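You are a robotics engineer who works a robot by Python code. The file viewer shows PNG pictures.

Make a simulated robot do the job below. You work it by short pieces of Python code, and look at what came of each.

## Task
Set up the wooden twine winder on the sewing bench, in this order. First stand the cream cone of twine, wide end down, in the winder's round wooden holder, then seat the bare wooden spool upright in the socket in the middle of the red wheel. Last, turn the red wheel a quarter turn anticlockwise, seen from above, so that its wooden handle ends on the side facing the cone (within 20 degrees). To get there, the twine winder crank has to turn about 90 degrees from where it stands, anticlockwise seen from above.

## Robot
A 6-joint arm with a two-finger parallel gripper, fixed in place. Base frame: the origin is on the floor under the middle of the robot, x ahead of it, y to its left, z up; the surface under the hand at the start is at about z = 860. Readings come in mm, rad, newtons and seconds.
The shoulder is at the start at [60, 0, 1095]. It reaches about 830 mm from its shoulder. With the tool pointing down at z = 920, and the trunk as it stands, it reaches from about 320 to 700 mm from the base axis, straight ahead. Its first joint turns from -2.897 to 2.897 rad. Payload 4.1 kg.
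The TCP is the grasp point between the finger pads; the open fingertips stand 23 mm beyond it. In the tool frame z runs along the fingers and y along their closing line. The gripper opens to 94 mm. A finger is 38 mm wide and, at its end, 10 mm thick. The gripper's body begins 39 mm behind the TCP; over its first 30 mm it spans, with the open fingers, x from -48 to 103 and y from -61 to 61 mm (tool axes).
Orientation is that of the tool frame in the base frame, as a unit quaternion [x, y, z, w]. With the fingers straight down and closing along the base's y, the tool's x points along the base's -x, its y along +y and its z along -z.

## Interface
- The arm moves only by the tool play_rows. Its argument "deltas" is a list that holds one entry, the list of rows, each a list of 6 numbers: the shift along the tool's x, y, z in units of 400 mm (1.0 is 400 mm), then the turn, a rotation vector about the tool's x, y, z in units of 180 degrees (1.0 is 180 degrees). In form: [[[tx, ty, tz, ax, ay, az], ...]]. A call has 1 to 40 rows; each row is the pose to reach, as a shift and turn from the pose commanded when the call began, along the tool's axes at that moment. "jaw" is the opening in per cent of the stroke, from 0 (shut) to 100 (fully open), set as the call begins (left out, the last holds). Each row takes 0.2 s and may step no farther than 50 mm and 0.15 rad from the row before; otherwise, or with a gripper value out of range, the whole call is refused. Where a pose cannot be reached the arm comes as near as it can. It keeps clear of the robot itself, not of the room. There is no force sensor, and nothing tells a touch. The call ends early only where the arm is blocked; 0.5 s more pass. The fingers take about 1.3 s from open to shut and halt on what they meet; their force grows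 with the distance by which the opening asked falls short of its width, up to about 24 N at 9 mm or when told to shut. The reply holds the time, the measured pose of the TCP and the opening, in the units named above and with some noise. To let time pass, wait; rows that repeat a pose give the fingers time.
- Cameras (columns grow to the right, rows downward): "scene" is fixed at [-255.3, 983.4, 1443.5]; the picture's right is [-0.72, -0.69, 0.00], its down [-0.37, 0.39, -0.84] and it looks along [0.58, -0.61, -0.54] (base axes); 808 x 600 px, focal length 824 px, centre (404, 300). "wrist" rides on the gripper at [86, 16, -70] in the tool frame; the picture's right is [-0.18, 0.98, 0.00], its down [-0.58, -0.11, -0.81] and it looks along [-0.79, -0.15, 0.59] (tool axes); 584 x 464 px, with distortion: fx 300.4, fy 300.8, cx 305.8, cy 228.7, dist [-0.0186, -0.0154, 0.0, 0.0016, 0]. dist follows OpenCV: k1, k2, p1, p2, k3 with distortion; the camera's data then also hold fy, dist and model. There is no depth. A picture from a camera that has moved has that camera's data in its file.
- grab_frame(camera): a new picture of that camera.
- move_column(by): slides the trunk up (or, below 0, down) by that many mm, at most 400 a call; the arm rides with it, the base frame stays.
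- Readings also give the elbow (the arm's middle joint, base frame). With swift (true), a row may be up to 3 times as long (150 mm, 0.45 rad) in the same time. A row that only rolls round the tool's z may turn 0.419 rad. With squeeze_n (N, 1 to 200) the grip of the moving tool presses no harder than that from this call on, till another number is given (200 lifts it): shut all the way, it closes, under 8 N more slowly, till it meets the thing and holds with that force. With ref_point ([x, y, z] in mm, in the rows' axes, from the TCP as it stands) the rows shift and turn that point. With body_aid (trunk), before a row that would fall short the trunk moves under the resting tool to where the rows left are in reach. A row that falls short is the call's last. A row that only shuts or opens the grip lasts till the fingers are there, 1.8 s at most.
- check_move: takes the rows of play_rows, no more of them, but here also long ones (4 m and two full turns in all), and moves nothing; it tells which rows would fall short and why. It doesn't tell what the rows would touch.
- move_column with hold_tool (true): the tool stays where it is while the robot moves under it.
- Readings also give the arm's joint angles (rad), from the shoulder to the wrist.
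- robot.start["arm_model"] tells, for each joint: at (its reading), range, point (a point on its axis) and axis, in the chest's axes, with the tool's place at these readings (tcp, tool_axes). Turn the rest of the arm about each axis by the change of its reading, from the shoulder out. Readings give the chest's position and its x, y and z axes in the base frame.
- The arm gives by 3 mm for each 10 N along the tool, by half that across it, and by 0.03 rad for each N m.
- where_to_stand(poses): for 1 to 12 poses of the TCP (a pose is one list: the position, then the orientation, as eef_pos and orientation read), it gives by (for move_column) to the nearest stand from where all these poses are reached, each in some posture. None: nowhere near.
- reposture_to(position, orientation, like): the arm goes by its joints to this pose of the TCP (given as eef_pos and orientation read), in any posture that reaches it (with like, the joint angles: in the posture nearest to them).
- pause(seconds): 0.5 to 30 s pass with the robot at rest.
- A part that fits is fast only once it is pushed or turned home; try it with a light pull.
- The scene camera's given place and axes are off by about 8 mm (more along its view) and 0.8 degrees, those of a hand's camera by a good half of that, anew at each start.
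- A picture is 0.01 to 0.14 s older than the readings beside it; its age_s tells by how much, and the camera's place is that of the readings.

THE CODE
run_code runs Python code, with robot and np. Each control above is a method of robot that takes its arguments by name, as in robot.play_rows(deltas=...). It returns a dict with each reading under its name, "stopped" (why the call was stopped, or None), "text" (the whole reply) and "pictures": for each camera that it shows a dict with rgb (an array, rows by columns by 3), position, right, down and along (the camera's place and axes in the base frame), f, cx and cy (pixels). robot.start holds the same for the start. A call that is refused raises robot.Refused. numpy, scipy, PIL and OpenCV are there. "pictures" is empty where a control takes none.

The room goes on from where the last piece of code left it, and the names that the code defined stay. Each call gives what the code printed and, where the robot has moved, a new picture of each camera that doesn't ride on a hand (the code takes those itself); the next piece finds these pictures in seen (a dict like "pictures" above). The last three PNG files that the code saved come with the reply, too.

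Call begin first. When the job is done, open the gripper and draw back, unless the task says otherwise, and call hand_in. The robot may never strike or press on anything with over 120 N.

Request:
begin()

```text
The code runs in /workdir/runs/start0.
time_s: 0.0
eef_pos: [166.8, 358.3, 1192.7]
orientation: [0.0, 1.0, 0.0, 0.0]
finger_gap: 94.1
joint angles: [-1.281, 0.002, 0.0, 1.785, 0.0, 1.353, 1.281]
elbow: [70.3, 33.9, 1407.7]
trunk travel left (down, up): [-525.0, 65.0]
chest position: [-0.2, 0.5, 1094.8]
chest axes: [[1.0, 0.0004, 0.0], [-0.0004, 1.0, -0.0001], [0.0, 0.0001, 1.0]]
at 0 s; pictures: scene
```

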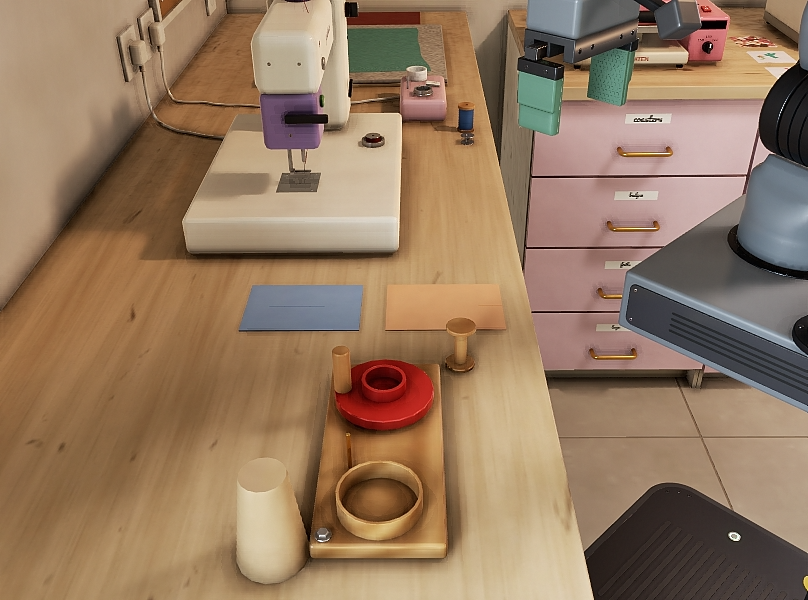

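```python
import json, numpy as np
from PIL import Image
def show(d,ind=0):
    for k,v in d.items():
        if k=='pictures':
            for c,p in v.items():
                print('pic',c,{kk:(vv if kk!='rgb' else vv.shape) for kk,vv in p.items()})
        else: print(k,v)
show(robot.start)
r=robot.grab_frame(camera='wrist')
show(r)
Image.fromarray(r['pictures']['wrist']['rgb']).save('w.png')
Image.fromarray(robot.start['pictures']['scene']['rgb']).crop((200,280,560,600)).resize((1080,960),Image.LANCZOS).save('s.png')
```

```text
stopped None
text time_s: 0.0
eef_pos: [166.8, 358.3, 1192.7]
orientation: [0.0, 1.0, 0.0, 0.0]
finger_gap: 94.1
joint angles: [-1.281, 0.002, 0.0, 1.785, 0.0, 1.353, 1.281]
elbow: [70.3, 33.9, 1407.7]
trunk travel left (down, up): [-525.0, 65.0]
chest position: [-0.2, 0.5, 1094.8]
chest axes: [[1.0, 0.0004, 0.0], [-0.0004, 1.0, -0.0001], [0.0, 0.0001, 1.0]]
time_s 0.0
eef_pos [166.8, 358.3, 1192.7]
orientation [0.0, 1.0, 0.0, 0.0]
finger_gap 94.1
joint angles [-1.281, 0.002, 0.0, 1.785, 0.0, 1.353, 1.281]
elbow [70.3, 33.9, 1407.7]
trunk travel left (down, up) [-525.0, 65.0]
chest position [-0.2, 0.5, 1094.8]
chest axes [[1.0, 0.0004, 0.0], [-0.0004, 1.0, -0.0001], [0.0, 0.0001, 1.0]]
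pic scene {'position': array([-255.3,  983.4, 1443.5]), 'right': array([-0.7211, -0.6928,  0.    ]), 'down': array([-0.3736,  0.3889, -0.8422]), 'along': array([ 0.5834, -0.6073, -0.5392]), 'f': 824.2, 'cx': 404.0, 'cy': 300.0, 'age_s': 0.023, 'rgb': (600, 808, 3)}
pic wrist {'position': array([  80.4,  374.5, 1263.3]), 'right': array([ 0.1834,  0.9831, -0.0012]), 'down': array([ 0.5825, -0.1077,  0.8057]), 'along': array([ 0.792 , -0.1485, -0.5923]), 'f': 300.4, 'cx': 305.8, 'cy': 228.7, 'fy': 300.8, 'dist': array([-0.0186, -0.0154,  0.    ,  0.0016,  0.    ]), 'model': 'radial', 'age_s': 0.048, 'rgb': (464, 584, 3)}
arm_model {'at': [-1.28177, 0.00227, 0.0, 1.78617, 0.0, 1.35315, 1.28142], 'range': [[-2.86234, 2.86234], [-1.46608, 2.05949], [0.0, 0.0], [0.03491, 2.56563], [-2.86234, 2.86234], [-2.00713, 2.00713], [-3.00197, 3.00197]], 'point': [[60.0, -0.1, -160.8], [60.0, -0.1, 0.1], [60.1, 0.1, 93.7], [70.6, 35.2, 312.2], [102.8, 143.6, 324.3], [166.5, 358.0, 274.8], [166.5, 358.0, 204.8]], 'axis': [[0.0, 0.0001, -1.0], [-0.9585, 0.285, 0.0001], [0.0, 0.0, 0.0], [-0.9585, 0.285, 0.0001], [0.2782, 0.9359, -0.2159], [-0.9585, 0.285, 0.0001], [0.0, 0.0001, -1.0]], 'slides': [False, False, False, False, False, False, False], 'tcp': [166.5, 358.0, 97.8], 'tool_axes': [[-1.0, -0.0004, 0.0], [-0.0004, 1.0, 0.0001], [0.0, 0.0001, -1.0]]}
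stopped None
text taken
taken 
pic wrist {'position': array([  80.4,  374.5, 1263.3]), 'right': array([ 0.1834,  0.9831, -0.0012]), 'down': array([ 0.5825, -0.1077,  0.8057]), 'along': array([ 0.792 , -0.1485, -0.5923]), 'f': 300.4, 'cx': 305.8, 'cy': 228.7, 'fy': 300.8, 'dist': array([-0.0186, -0.0154,  0.    ,  0.0016,  0.    ]), 'model': 'radial', 'age_s': 0.048, 'rgb': (464, 584, 3)}
at 0 s; pictures: w.png, s.png
```

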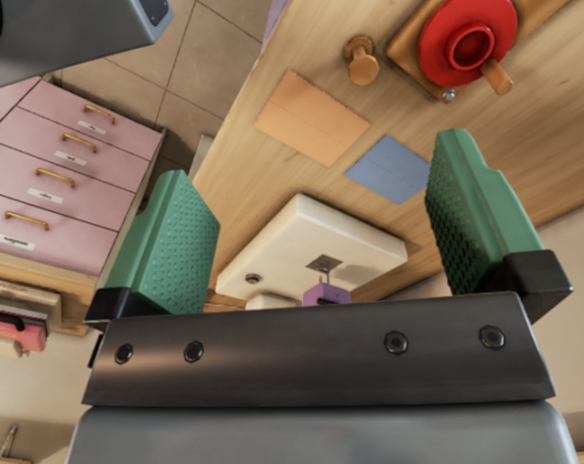

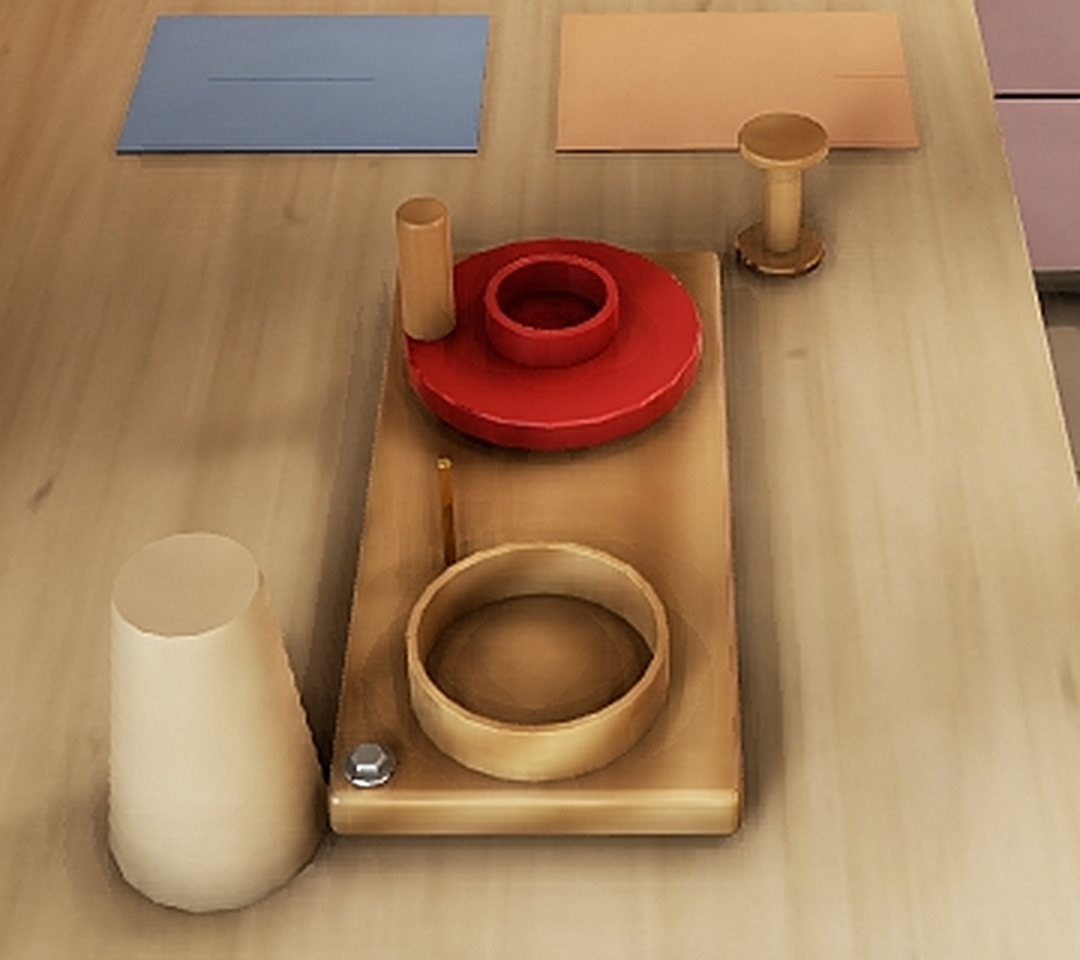

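```python
import cv2
from scipy.spatial.transform import Rotation as Rot
from scipy.optimize import least_squares
np.set_printoptions(precision=2,suppress=True,linewidth=150)
def camR(p):
    M=np.array([p['right'],p['down'],p['along']],float).T
    U,S,Vt=np.linalg.svd(M); return U@Vt
def K(p): return np.array([[p['f'],0,p['cx']],[0,p.get('fy',p['f']),p['cy']],[0,0,1.]])
def D(p): return np.array(p.get('dist',np.zeros(5)),float)
def ray(p,uv):
    n=cv2.undistortPoints(np.array([[uv]],float),K(p),D(p))[0,0]
    d=camR(p)@np.array([n[0],n[1],1.]); return np.array(p['position'],float),d/np.linalg.norm(d)
def onz(p,uv,z):
    o,d=ray(p,uv); return o+d*(z-o[2])/d[2]
def proj(p,X):
    X=np.atleast_2d(np.array(X,float)); Xc=(X-p['position'])@camR(p)
    return cv2.projectPoints(Xc,np.zeros(3),np.zeros(3),K(p),D(p))[0][:,0]
def tri(obs):
    A=np.zeros((3,3));b=np.zeros(3)
    for p,uv in obs:
        o,d=ray(p,uv);M=np.eye(3)-np.outer(d,d);A+=M;b+=M@o
    X=np.linalg.solve(A,b)
    return X,[np.round(proj(p,X)[0]-uv,1) for p,uv in obs]
S0=robot.start['pictures']['scene'];W0=r['pictures']['wrist']
for n,uv,z in [('cone base',(271,553),860),('holder',(380,505),878),('wheel',(384,392),890),('spool base',(460,363),863),('board fl',(310,558),860),('board fr',(446,558),860),('bench edge',(590,595),860),('bench edge',(500,170),860),('machine',(186,253),860),('machine',(398,253),860)]:
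    print(n,onz(S0,uv,z))
print('spool top',tri([(S0,(461,326)),(W0,(364,69))]))
print('handle top',tri([(S0,(341,350.5)),(W0,(504,86))]))
print('socket top',tri([(S0,(384,378)),(W0,(471,47))]))
print('orange',tri([(S0,(387,285)),(W0,(329,167))]))
print('orange',tri([(S0,(386,330)),(W0,(371,124))]))
print('blue',tri([(S0,(239,331)),(W0,(435,168))]))
print('blue',tri([(S0,(363,285)),(W0,(345,174))]))
```

```text
cone base [172.69 708.27 860.  ]
holder [131.06 612.99 878.  ]
wheel [233.52 505.2  890.  ]
spool base [231.22 382.66 863.  ]
board fl [143.52 687.91 860.  ]
board fr [ 57.03 604.83 860.  ]
bench edge [-56.1  549.96 860.  ]
bench edge [546.39 -92.47 860.  ]
machine [689.64 453.32 860.  ]
machine [469.3  241.64 860.  ]
spool top (array([231.27, 402.16, 934.81]), [array([-10.1,  -7.4]), array([ -4.9, -13.3])])
handle top (array([265.39, 543.72, 957.82]), [array([-7.2, -7.4]), array([ -2.2, -10.2])])
socket top (array([235.63, 515.14, 922.67]), [array([-8.7, -7.2]), array([ -2.9, -11.5])])
orange (array([396.58, 348.4 , 895.58]), [array([-6.4, -7.5]), array([-2.3, -7.9])])
orange (array([334.09, 414.87, 888.04]), [array([-8. , -7.9]), array([-2.9, -9.5])])
blue (array([465.53, 527.  , 871.55]), [array([-1.8, -2.4]), array([-0.5, -2.1])])
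blue (array([414.83, 372.4 , 898.06]), [array([-5.8, -7.3]), array([-1.9, -7.3])])
at 0 s; pictures: none, as the robot has not moved
```

```python
R0=np.diag([-1.,1,-1])
def ori(yaw,tilt=0,roll=0):
    return Rot.from_euler('z',yaw,degrees=True).as_matrix()@R0@Rot.from_euler('y',-tilt,degrees=True).as_matrix()@Rot.from_euler('z',roll,degrees=True).as_matrix()
cmd={'p':np.array(robot.start['eef_pos'],float),'R':Rot.from_quat(robot.start['orientation']).as_matrix()}
last=robot.start
def rows_for(wps,step=30,astep=0.1):
    p0,Rc=cmd['p'],cmd['R'];rows=[];pa,Ra=p0,Rc
    for pb,Rb in wps:
        pb=np.array(pb,float);rv=Rot.from_matrix(Ra.T@Rb).as_rotvec()
        n=max(1,int(np.ceil(max(np.linalg.norm(pb-pa)/step,np.linalg.norm(rv)/astep))))
        for i in range(1,n+1):
            p=pa+(pb-pa)*i/n;R=Ra@Rot.from_rotvec(rv*i/n).as_matrix()
            rows.append(list(Rc.T@(p-p0)/400)+list(Rot.from_matrix(Rc.T@R).as_rotvec()/np.pi))
        pa,Ra=pb,Rb
    return [[float(x) for x in r] for r in rows]
def rep(r):
    global last
    last=r
    Rm=Rot.from_quat(r['orientation']).as_matrix()
    print('t',r['time_s'],'pos',r['eef_pos'],'err',np.array(r['eef_pos'])-cmd['p'],'aerr',np.degrees(Rot.from_matrix(Rm@cmd['R'].T).as_rotvec()),'gap',r['finger_gap'],'stopped',r['stopped'],'q',r['joint angles'],'chest',r['chest position'][2])
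    if r['stopped']: print(r['text'])
def path(wps,step=30,astep=0.1,hold=0,**kw):
    rows=rows_for(wps,step,astep);rows+=[rows[-1]]*hold
    r=robot.play_rows(deltas=[rows],**kw)
    cmd['p']=np.array(wps[-1][0],float);cmd['R']=wps[-1][1]
    rep(r);return r
def go(p,R=None,**kw): return path([(p,cmd['R'] if R is None else R)],**kw)
def chk(wps):
    print(robot.check_move(deltas=[rows_for(wps,45,0.14)])['text'])
views={}
def snap(name,save=True,scale=2):
    p=robot.grab_frame(camera='wrist')['pictures']['wrist'];p=dict(p)
    p['eef']=np.array(last['eef_pos'],float);p['Rt']=Rot.from_quat(last['orientation']).as_matrix();p['cp']=cmd['p'].copy();p['cR']=cmd['R'].copy()
    views[name]=p
    if save: Image.fromarray(p['rgb']).resize((584*scale,464*scale),Image.BICUBIC).save(name+'.png')
    return p
W0=dict(W0);W0['eef']=cmd['p'].copy();W0['Rt']=cmd['R'].copy();views['w0']=W0
chk([([150,470,1100],ori(75,0))])
r=go([150,470,1100],ori(75,0));print(r['text'])
snap('v1');
```

```text
every row is in reach
t 3.3 pos [150.0, 470.5, 1099.9] err [ 0.   0.5 -0.1] aerr [-0.05  0.25  0.21] gap 94.1 stopped None q [-1.382, 0.393, 0.0, 1.564, 0.002, 1.187, 0.07] chest 1094.8
time_s: 3.3
eef_pos: [150.0, 470.5, 1099.9]
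orientation: [-0.61, 0.792, 0.001, -0.002]
finger_gap: 94.1
joint angles: [-1.382, 0.393, 0.0, 1.564, 0.002, 1.187, 0.07]
elbow: [91.1, 153.1, 1370.5]
joints allow a turn about the tool's z of: [2.793, -2.967]
trunk travel left (down, up): [-525.0, 65.0]
chest position: [-0.2, 0.4, 1094.8]
chest axes: [[1.0, 0.0, 0.0], [0.0, 1.0, -0.0001], [0.0, 0.0001, 1.0]]
at 3 s; pictures: scene, v1.png
```

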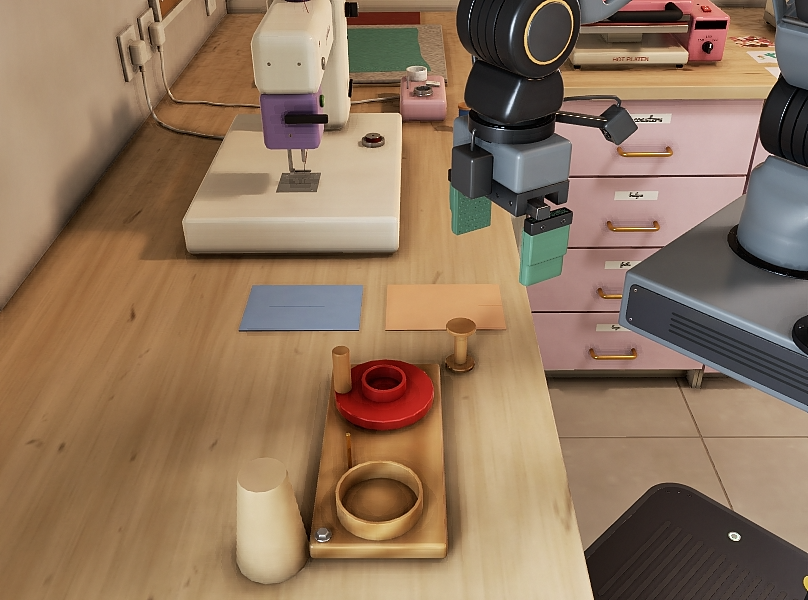

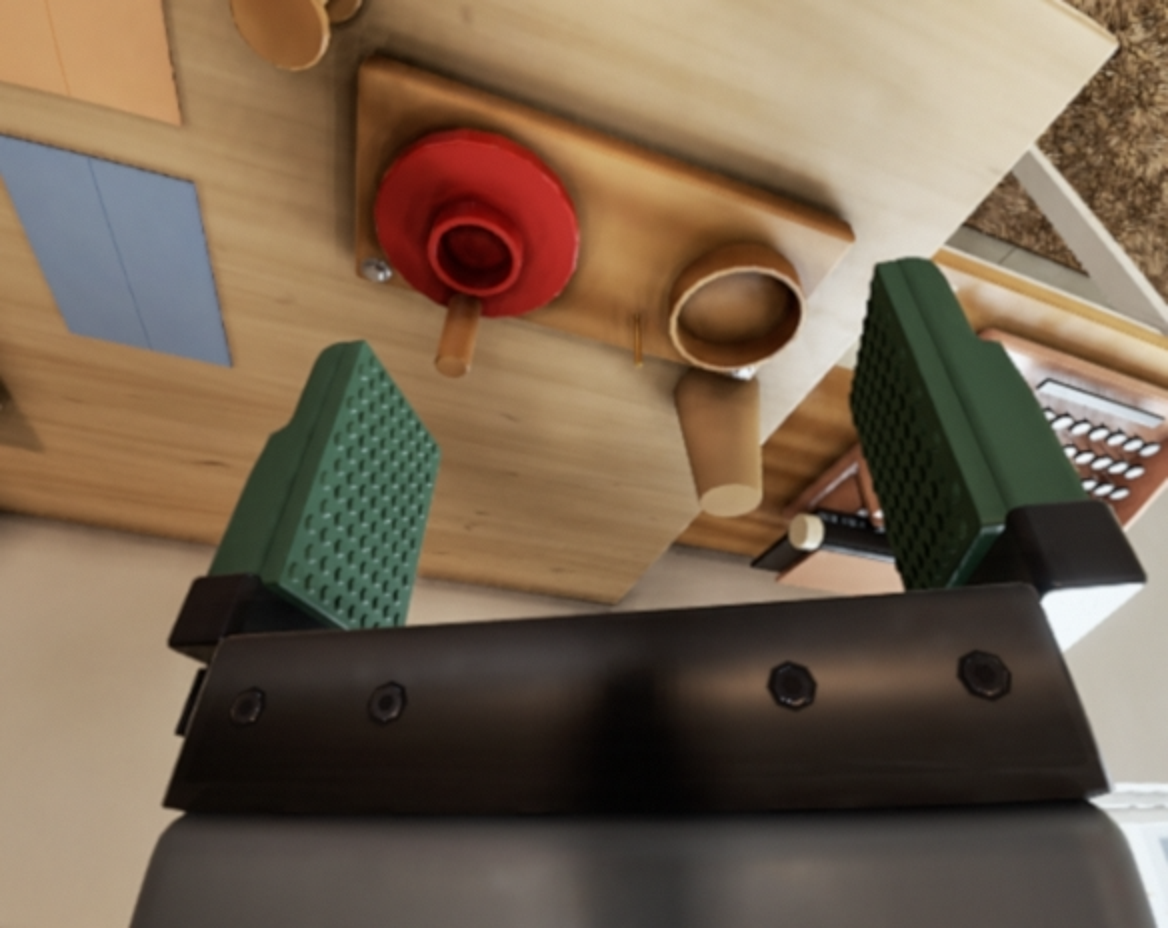

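```python
S1=seen['scene']
for nm,p,R in [('v2',[150,370,1040],ori(70,-10)),('v3',[110,560,1050],ori(75,0)),('v4',[110,520,1050],ori(10,0))]:
    chk([(p,R)]);go(p,R,hold=1);snap(nm)
```

```text
every row is in reach
t 4.7 pos [148.3, 371.1, 1037.8] err [-1.7  1.1 -2.2] aerr [0.31 0.16 0.04] gap 94.1 stopped None q [-1.325, 0.271, 0.0, 1.939, 0.023, 1.101, 0.089] chest 1094.8
every row is in reach
t 6.7 pos [110.1, 559.8, 1049.5] err [ 0.1 -0.2 -0.5] aerr [-0.12  0.34 -0.11] gap 94.1 stopped None q [-1.482, 0.721, 0.0, 1.192, 0.003, 1.23, 0.175] chest 1094.8
every row is in reach
t 9.5 pos [109.8, 520.1, 1050.1] err [-0.2  0.1  0.1] aerr [ 0.35 -0.08  0.21] gap 94.1 stopped None q [-1.475, 0.578, 0.0, 1.429, 0.0, 1.129, 1.297] chest 1094.8
at 10 s; pictures: scene, v2.png, v3.png, v4.png
```

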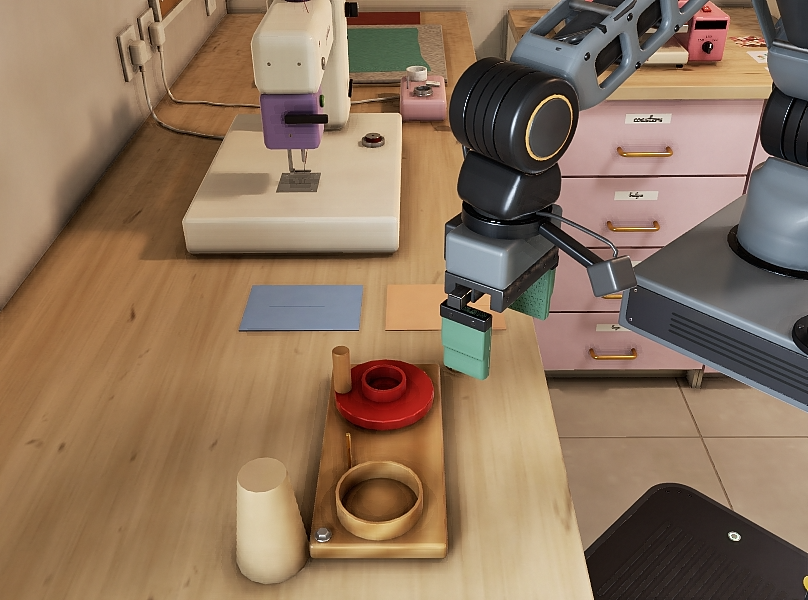

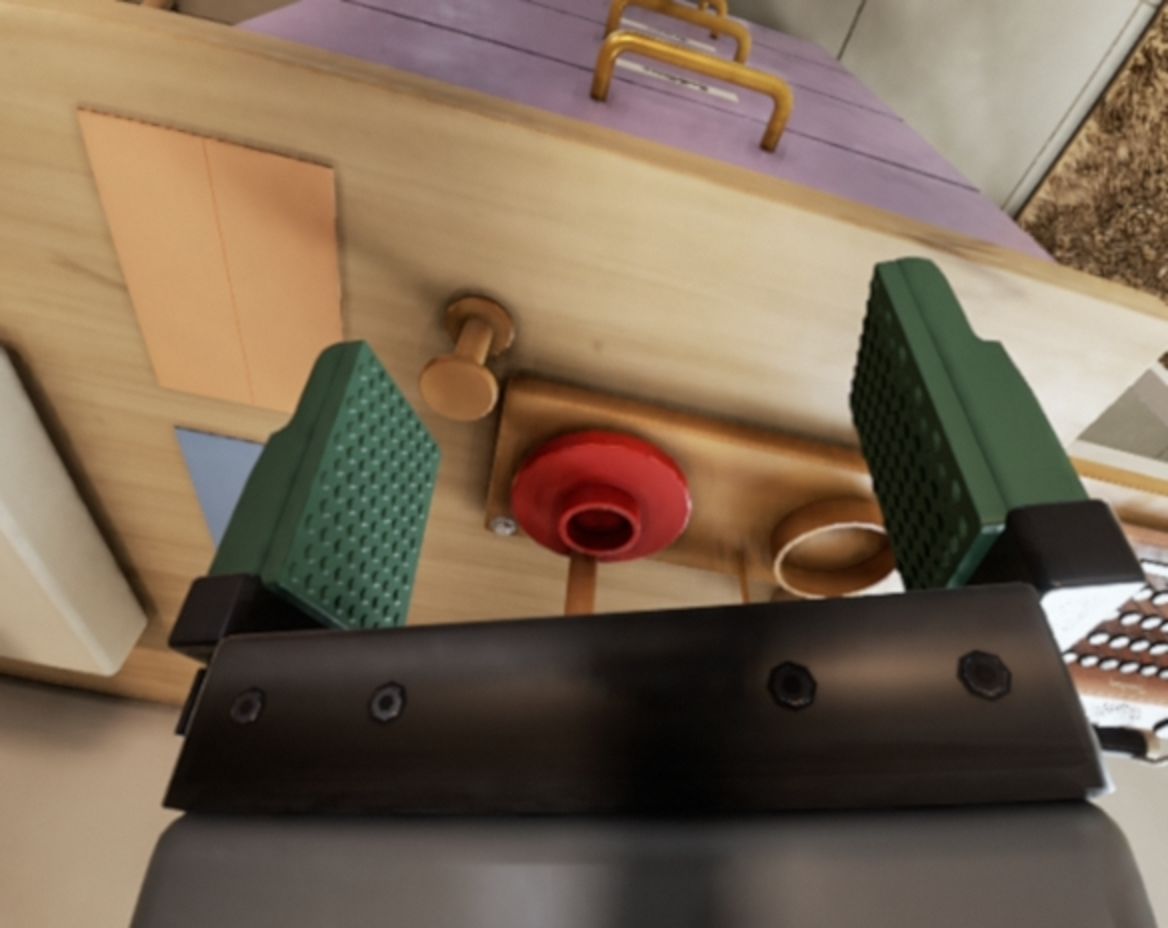

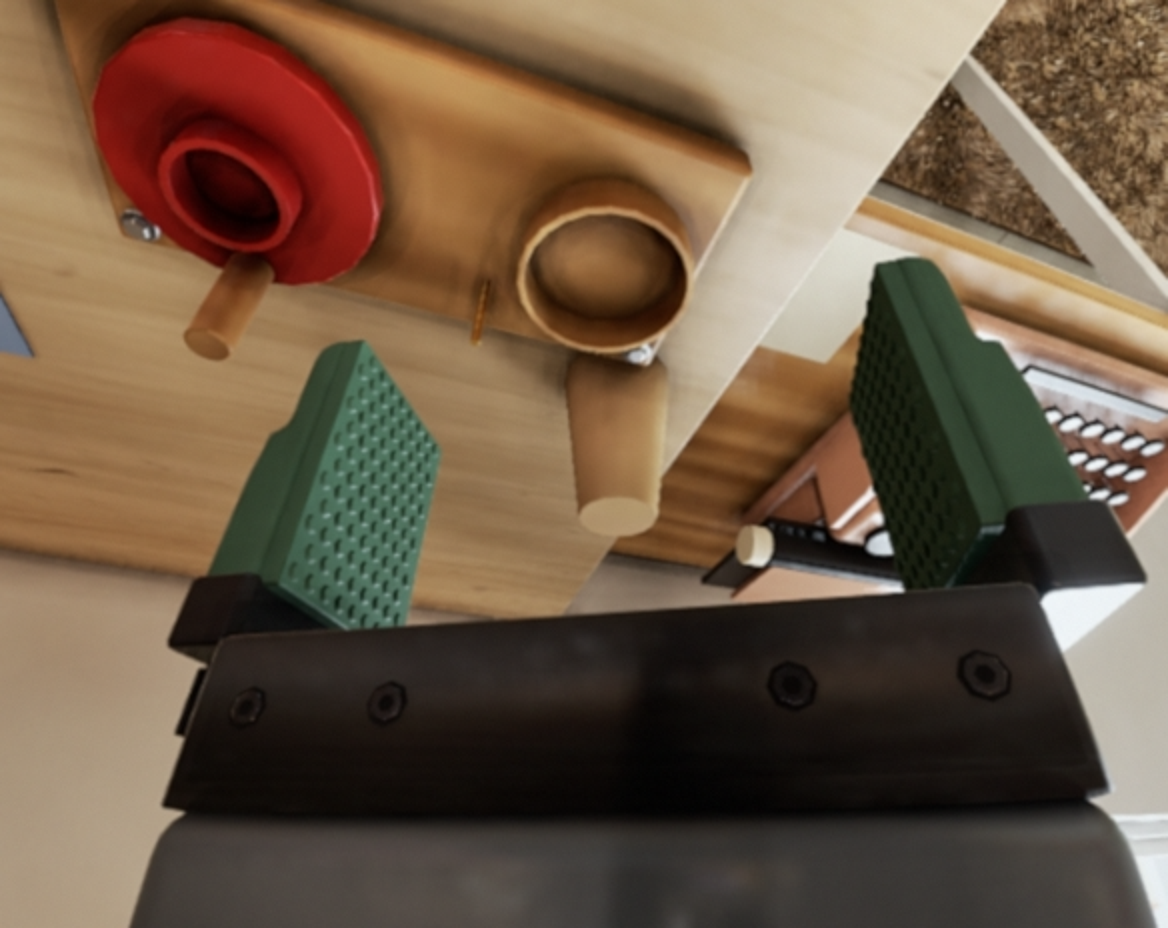

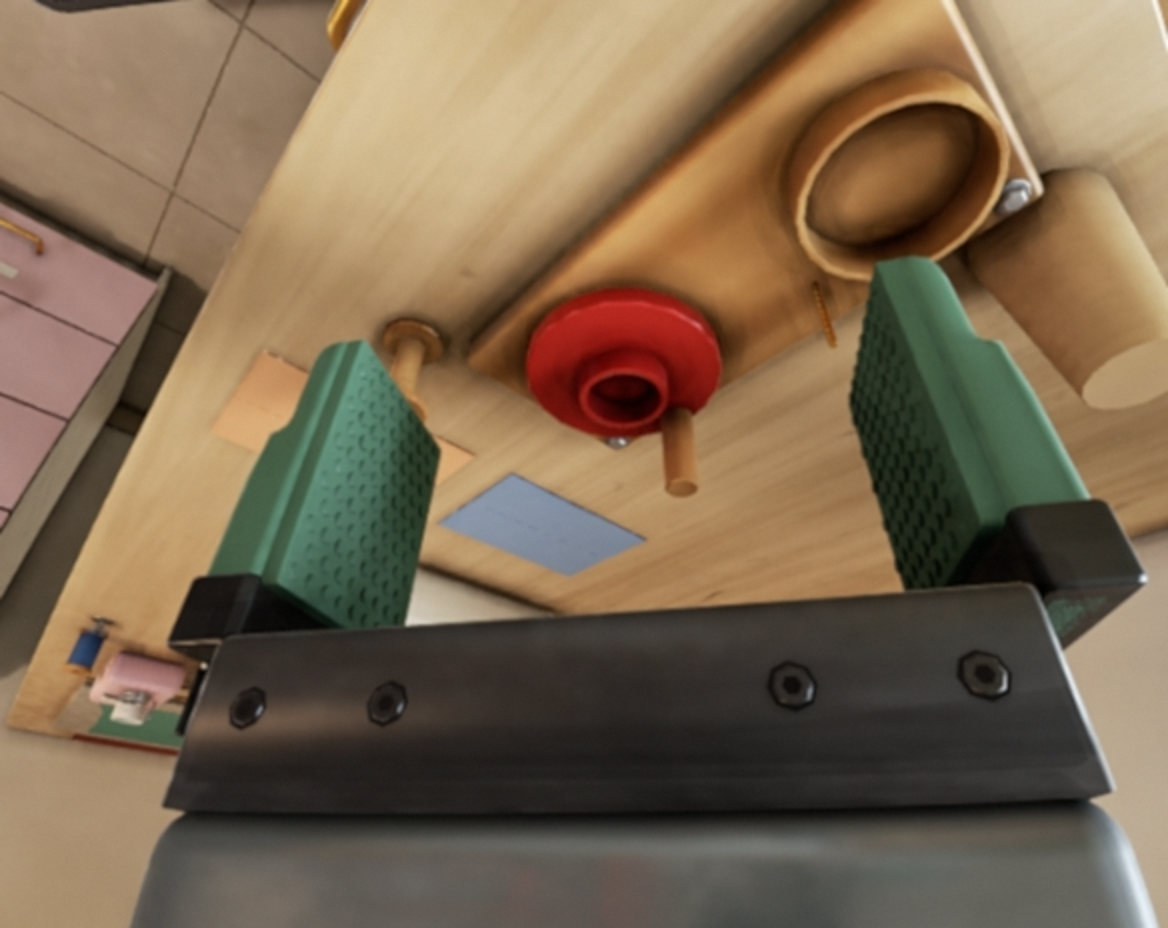

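```python
for nm,p,R in [('v5',[170,470,1050],ori(-35,0)),('v6',[230,500,1050],ori(125,0)),('v7',[250,350,1050],ori(125,0))]:
    chk([(p,R)]);go(p,R,hold=2);snap(nm)
```

```text
every row is in reach
t 11.7 pos [169.7, 469.9, 1050.2] err [-0.3 -0.1  0.2] aerr [ 0.29  0.15 -0.06] gap 94.1 stopped None q [-1.34, 0.457, 0.0, 1.623, 0.002, 1.059, 1.95] chest 1094.8
every row is in reach
t 17.7 pos [229.0, 499.9, 1049.6] err [-1.  -0.1 -0.4] aerr [-0.2   0.11  0.23] gap 94.1 stopped None q [-1.243, 0.602, 0.0, 1.389, 0.002, 1.152, -0.942] chest 1094.8
every row is in reach
t 19.6 pos [250.4, 349.4, 1048.9] err [ 0.4 -0.6 -1.1] aerr [-0.15  0.21  0.08] gap 94.1 stopped None q [-1.073, 0.215, 0.0, 1.974, 0.002, 0.956, -1.11] chest 1094.8
at 20 s; pictures: scene, v5.png, v6.png, v7.png
```

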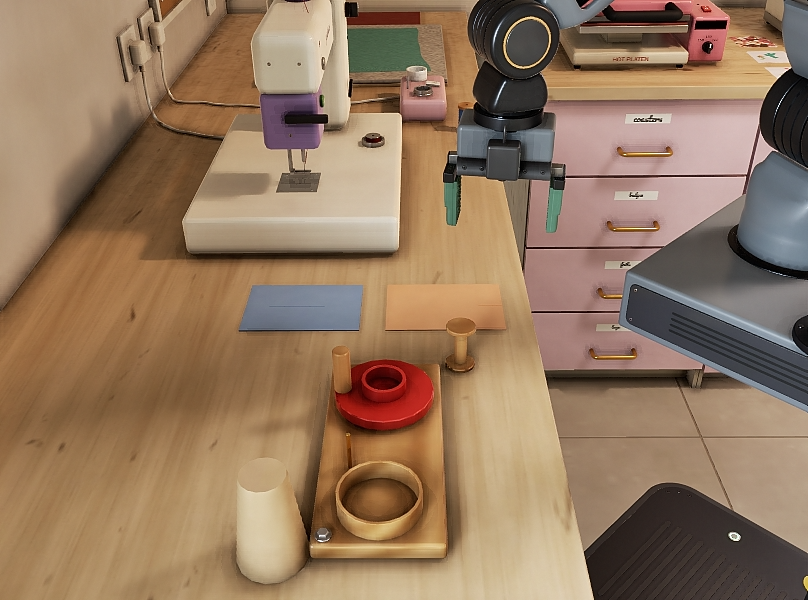

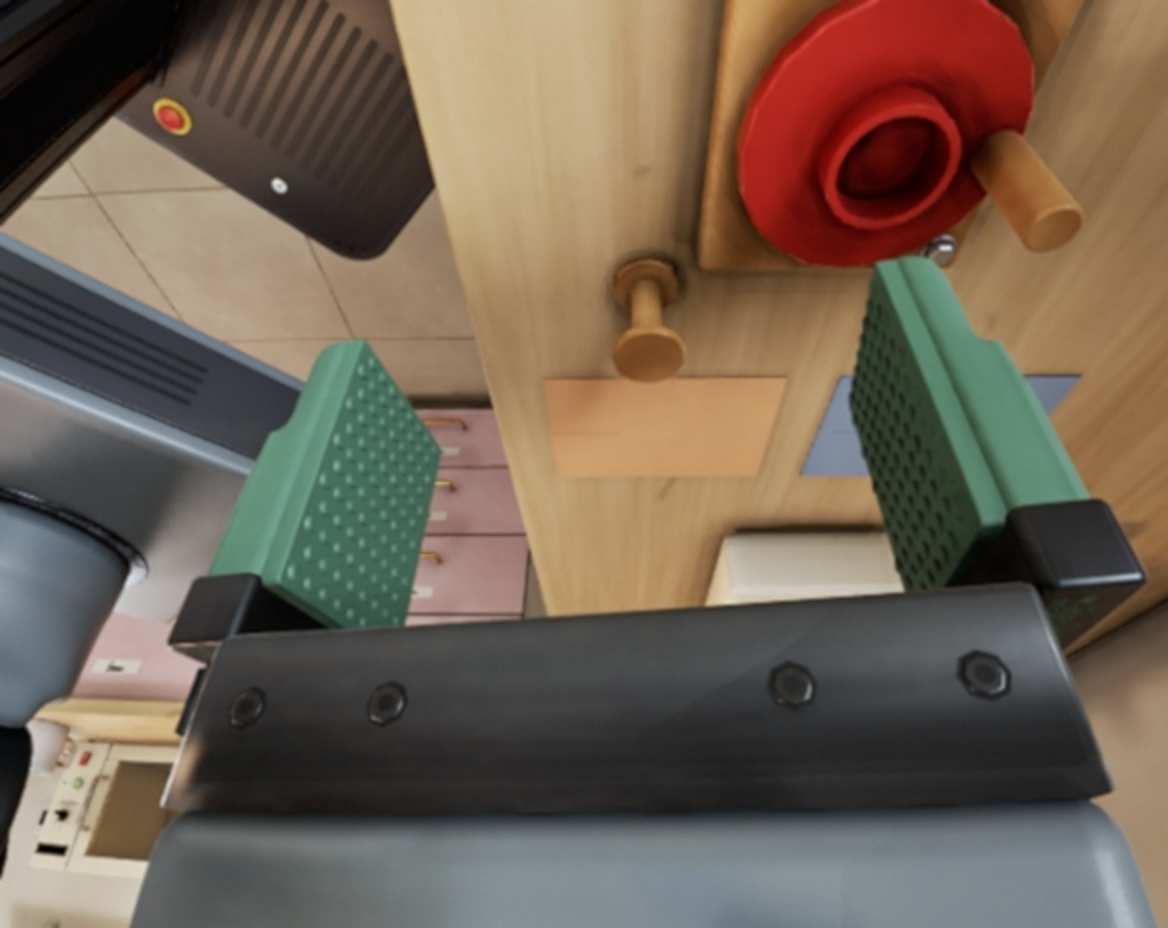

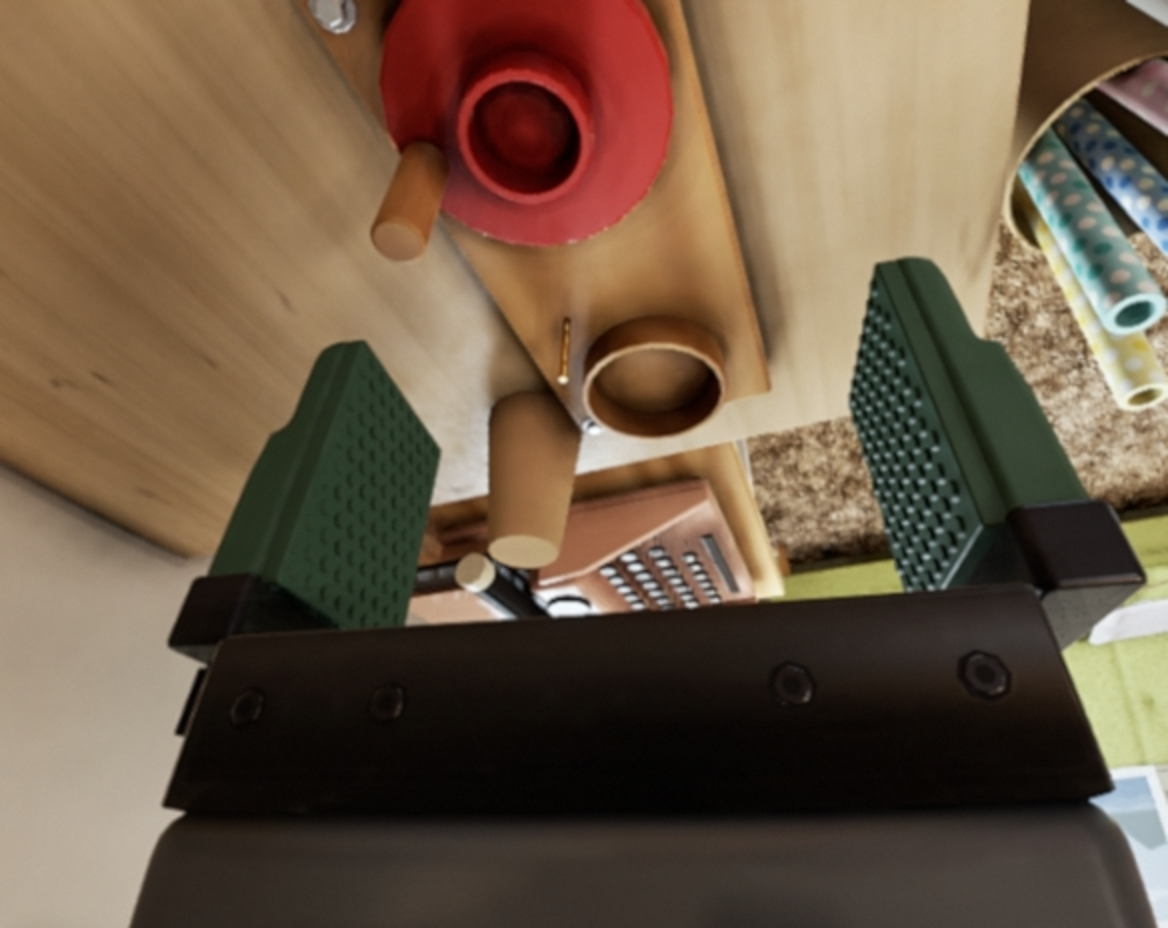

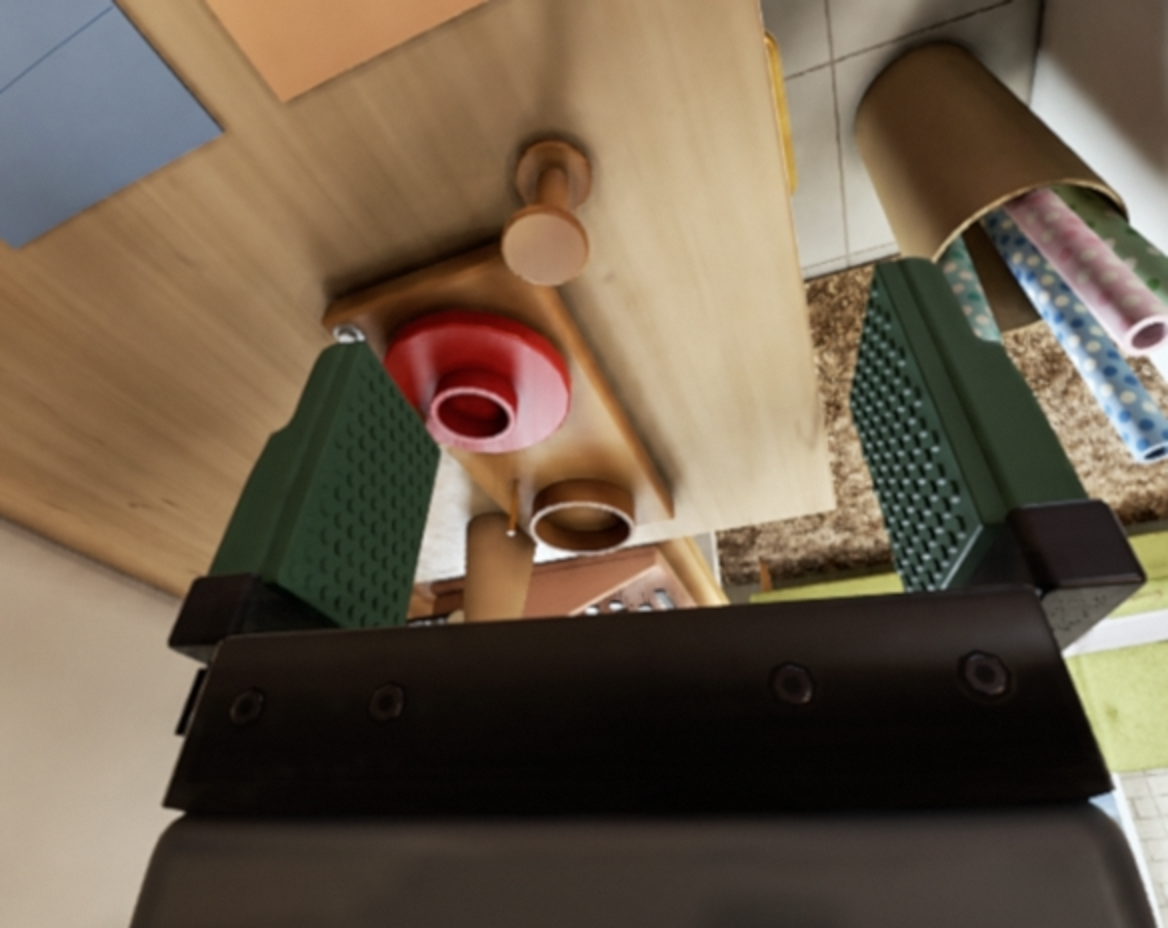

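```python
views['S']=dict(S0)
obs2={
'v1':dict(oC=(181,125),bB=(194,181),bC=(232,366),bD=(71,333),handle=(454,364),socket=(475,255),holder=(737,319),cone=(730,500),pin=(640,366)),
'v2':dict(oA=(78,108),oB=(333,167),oD=(160,386),bA=(174,426),spool=(458,390),socket=(600,529)),
'v3':dict(bC=(34,356),handle=(207,343),socket=(224,192),holder=(605,279),cone=(618,516),pin=(477,343)),
'v4':dict(bB=(513,473),bA=(441,524),bD=(567,575),bC=(648,540),oB=(265,350),oA=(213,428),oC=(475,455),handle=(681,488),socket=(623,398),pin=(834,345)),
'v5':dict(oB=(544,379),oC=(788,377),oD=(757,477),oA=(560,477),bB=(840,377),bA=(800,475),bC=(1083,375),spool=(649,354),socket=(892,165),handle=(1053,228)),
'v6':dict(handle=(397,240),socket=(524,135),holder=(654,390),cone=(523,550),pin=(563,380)),
'v7':dict(oC=(284,102),bB=(224,132),bC=(17,249),spool=(545,245),socket=(472,413),holder=(582,526),pin=(511,533))}
obs={v:{k:(np.array(x)+.5)/2-.5 for k,x in d.items()} for v,d in obs2.items()}
obs['w0']={k:np.array(x,float) for k,x in dict(oB=(289,68),oA=(254,126),oD=(329,167),oC=(371,124),bB=(386,134),bA=(345,174),bD=(398,205),spool=(364,69),handle=(504,87),socket=(471,47)).items()}
def s3(u,v): return (200+(u+.5)/3-.5,280+(v+.5)/3-.5)
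obs['S']={k:np.array(s3(*x)) for k,x in dict(oA=(897,13),oB=(919,148),oC=(556,150),oD=(563,14),bA=(490,16),bB=(477,151),bC=(117,152),bD=(157,16),spool=(783,137),handle=(423,211),socket=(551,295),holder=(537,637),cone=(187,584),pin=(445,461)).items()}
# nominal mount
for v,p in views.items():
    if v!='S':
        print(v,p['Rt'].T@(p['position']-p['eef']),np.degrees(Rot.from_matrix(p['Rt'].T@camR(p)).as_rotvec()))
def corr(p,m,d=np.zeros(6)):
    R=camR(p);q=dict(p)
    Rn=R@Rot.from_rotvec(m[3:]+d[3:]).as_matrix()
    q['position']=np.array(p['position'])+R@(m[:3]+d[:3]);q['right'],q['down'],q['along']=Rn.T
    return q
names=sorted({k for d in obs.values() for k in d});wv=[v for v in obs if v!='S']
X0=np.array([tri([(views[v],obs[v][n]) for v in wv if n in obs[v]])[0] for n in names])
def unpack(x):
    return x[:6],x[6:12],x[12:12+6*len(wv)].reshape(-1,6),x[12+6*len(wv):].reshape(-1,3)
def res(x,pr=False):
    mw,ms,dv,X=unpack(x);out=[]
    for v in obs:
        q=corr(views[v],ms) if v=='S' else corr(views[v],mw,dv[wv.index(v)])
        ks=list(obs[v]);e=proj(q,X[[names.index(k) for k in ks]])-np.array([obs[v][k] for k in ks])
        if pr: print(v,{k:tuple(np.round(ee,1).tolist()) for k,ee in zip(ks,e)})
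        out+=list(e.ravel()/0.5)
    out+=list(mw[:3]/4)+list(mw[3:]/0.008)+list(ms[:3]/8)+list(ms[3:]/0.014)+list((dv[:,:3]/0.4).ravel())+list((dv[:,3:]/0.002).ravel())
    zc=np.array([X[i,2] for i,n in enumerate(names) if n[0] in 'ob' and len(n)==2]);out+=list((zc-zc.mean())/0.3)
    return np.array(out)
sol=least_squares(res,np.r_[np.zeros(12+6*len(wv)),X0.ravel()],loss='soft_l1',x_scale='jac')
mw,ms,dv,X=unpack(sol.x);res(sol.x,True)
print('mw',mw[:3],np.degrees(mw[3:]),'ms',ms[:3],np.degrees(ms[3:]))
cov=np.linalg.inv(sol.jac.T@sol.jac);sd=unpack(np.sqrt(np.diag(cov)))
print(sd[0][:3],np.degrees(sd[0][3:]))
for n,x,s in zip(names,X,sd[3]): print(n,x,s)
print(np.c_[dv[:,:3],np.degrees(dv[:,3:])])
```

```text
w0 [ 86.4  16.2 -70.6] [-38.74 -46.75  92.27]
v1 [ 85.36  16.35 -69.77] [-38.67 -46.88  92.3 ]
v2 [ 86.07  15.98 -72.79] [-38.72 -46.75  92.24]
v3 [ 84.83  16.68 -70.81] [-38.83 -46.85  92.34]
v4 [ 85.01  15.96 -71.22] [-38.66 -46.72  92.38]
v5 [ 85.29  16.08 -68.73] [-38.91 -46.86  92.18]
v6 [ 87.11  15.77 -70.78] [-38.83 -46.75  92.42]
v7 [ 86.93  17.48 -70.52] [-38.66 -46.78  92.32]
v1 {'oC': (0.8, -0.4), 'bB': (-0.2, 0.3), 'bC': (0.4, 0.4), 'bD': (-0.4, -0.4), 'handle': (-1.1, 0.6), 'socket': (-0.3, -0.0), 'holder': (-0.0, -0.4), 'cone': (0.4, 0.1), 'pin': (0.1, -0.4)}
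v2 {'oA': (0.1, 0.3), 'oB': (-0.1, 0.1), 'oD': (-0.2, -0.3), 'bA': (0.4, 0.4), 'spool': (-0.1, -0.9), 'socket': (-0.6, -0.5)}
v3 {'bC': (0.1, 0.1), 'handle': (-0.3, -0.5), 'socket': (0.9, 0.5), 'holder': (-0.2, 0.6), 'cone': (-0.2, -0.5), 'pin': (-0.6, -0.5)}
v4 {'bB': (-0.5, 0.1), 'bA': (-1.2, -0.4), 'bD': (1.0, 0.8), 'bC': (-0.5, -0.1), 'oB': (0.0, -0.0), 'oA': (-0.5, 1.4), 'oC': (0.4, 0.2), 'handle': (0.3, -0.2), 'socket': (0.3, -0.7), 'pin': (0.5, -0.1)}
v5 {'oB': (-0.3, -0.3), 'oC': (-0.2, -0.0), 'oD': (0.0, -0.4), 'oA': (-0.5, -0.1), 'bB': (0.6, -0.3), 'bA': (0.3, 0.1), 'bC': (-0.1, 0.1), 'spool': (0.1, 0.2), 'socket': (-0.4, 1.5), 'handle': (0.6, -0.1)}
v6 {'handle': (0.5, -0.5), 'socket': (-0.2, 0.5), 'holder': (-0.3, 0.1), 'cone': (0.2, 0.0), 'pin': (-0.0, 0.1)}
v7 {'oC': (-0.5, -0.2), 'bB': (0.2, -0.2), 'bC': (-0.0, -0.2), 'spool': (0.0, 1.6), 'socket': (0.7, 0.3), 'holder': (0.2, -0.0), 'pin': (0.1, 0.4)}
w0 {'oB': (0.0, 0.1), 'oA': (-0.5, -0.5), 'oD': (0.2, -0.2), 'oC': (0.3, -0.3), 'bB': (0.3, -0.2), 'bA': (-1.4, 0.1), 'bD': (1.4, 0.0), 'spool': (-0.3, 0.6), 'handle': (0.4, -0.1), 'socket': (-0.3, 1.2)}
S {'oA': (-0.7, -0.1), 'oB': (-0.1, -0.1), 'oC': (0.2, -0.2), 'oD': (-0.3, -0.0), 'bA': (-0.1, -0.1), 'bB': (0.2, -0.3), 'bC': (-0.0, 0.2), 'bD': (0.2, 0.2), 'spool': (-0.0, 1.1), 'handle': (0.1, -0.2), 'socket': (0.4, 0.4), 'holder': (0.4, 0.2), 'cone': (-0.3, -0.2), 'pin': (-0.3, -0.1)}
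mw [-0.67 -2.27 -0.33] [-0.09 -0.45 -0.02] ms [-2.95 -3.34 15.42] [-0.17 -1.67 -0.19]
[0.67 3.01 2.25] [0.12 0.18 0.14]
bA [460.26 367.15 865.13] [1.5  1.33 4.01]
bB [387.   440.33 865.1 ] [0.99 0.94 3.99]
bC [490.64 544.17 865.22] [1.45 1.34 4.01]
bD [565.24 470.06 865.14] [1.93 1.62 4.01]
cone [187.87 720.31 958.9 ] [1.02 1.3  3.89]
handle [284.46 552.62 946.26] [0.78 0.66 3.87]
holder [149.44 628.2  898.64] [0.76 0.9  3.98]
oA [334.09 241.11 865.07] [1.27 1.28 4.02]
oB [260.14 314.55 865.18] [0.82 0.89 4.01]
oC [364.23 417.76 865.26] [0.93 0.88 3.99]
oD [438.24 344.03 865.27] [1.44 1.26 4.01]
pin [204.88 614.78 924.57] [0.73 0.78 3.9 ]
socket [254.62 522.57 909.15] [0.64 0.58 3.9 ]
spool [254.09 405.01 916.52] [0.64 0.7  3.97]
[[-0.09 -0.11 -0.15  0.05 -0.03 -0.02]
 [-0.37 -0.3   0.15  0.14 -0.07 -0.05]
 [-0.41 -0.2   0.24  0.04 -0.11  0.02]
 [ 0.28 -0.15 -0.35 -0.   -0.   -0.1 ]
 [ 0.14  0.13 -0.07  0.03  0.03  0.06]
 [ 0.06  0.15  0.21 -0.14  0.01  0.  ]
 [ 0.27  0.41 -0.09 -0.2   0.12  0.04]
 [-0.    0.1   0.02 -0.02  0.03  0.03]]
at 20 s; pictures: none, as the robot has not moved
```

```python
Rc=ori(60,40,180)
w=[([170,480,1070],ori(200,0)),([140,540,1060],Rc)]
chk(w)
print(robot.where_to_stand(poses=[[188,720,945]+list(Rot.from_matrix(Rc).as_quat()),[188,720,1030]+list(Rot.from_matrix(Rc).as_quat()),[149,628,960]+list(Rot.from_matrix(Rc).as_quat())])['text'])
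chk(w+[([188,720,1030],Rc),([188,720,945],Rc)])
```

```text
every row is in reach
by: None
every row is in reach
at 20 s; pictures: scene
```

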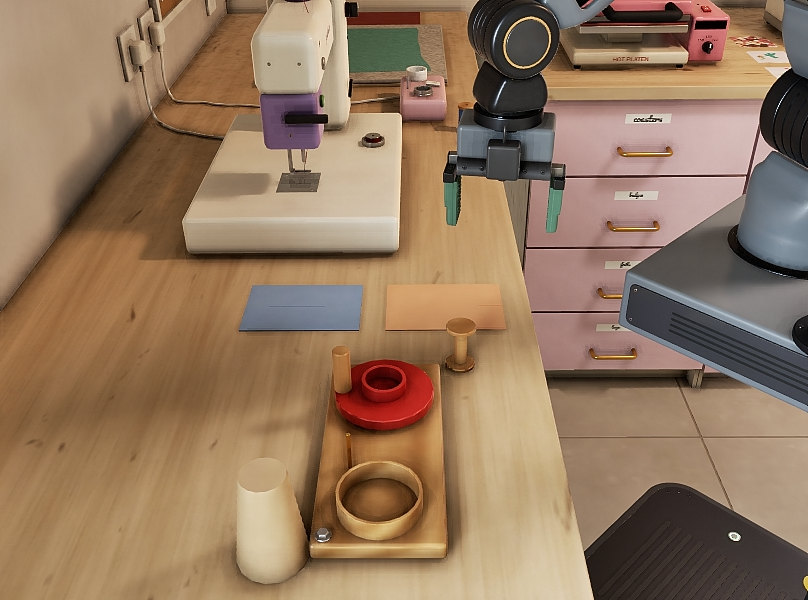

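```python
path(w,hold=2);snap('v8')
go([150,640,1030],Rc,hold=2);snap('v9')
go([180,700,1020],Rc,hold=2);snap('v10');
```

```text
t 24.9 pos [139.2, 541.0, 1059.2] err [-0.8  1.  -0.8] aerr [ 0.07 -0.05 -0.11] gap 94.1 stopped None q [-1.52, 0.389, 0.0, 1.831, -0.846, 0.407, -1.962] chest 1094.8
t 26.3 pos [149.4, 639.8, 1031.3] err [-0.6 -0.2  1.3] aerr [-0.16 -0.11  0.21] gap 94.1 stopped None q [-1.511, 0.721, 0.0, 1.382, -0.66, 0.487, -2.178] chest 1094.8
t 27.4 pos [179.1, 698.8, 1020.5] err [-0.9 -1.2  0.5] aerr [-0.13 -0.09  0.12] gap 94.1 stopped None q [-1.466, 0.963, 0.0, 0.972, -0.475, 0.606, -2.416] chest 1094.9
at 27 s; pictures: scene, v8.png, v9.png, v10.png
```

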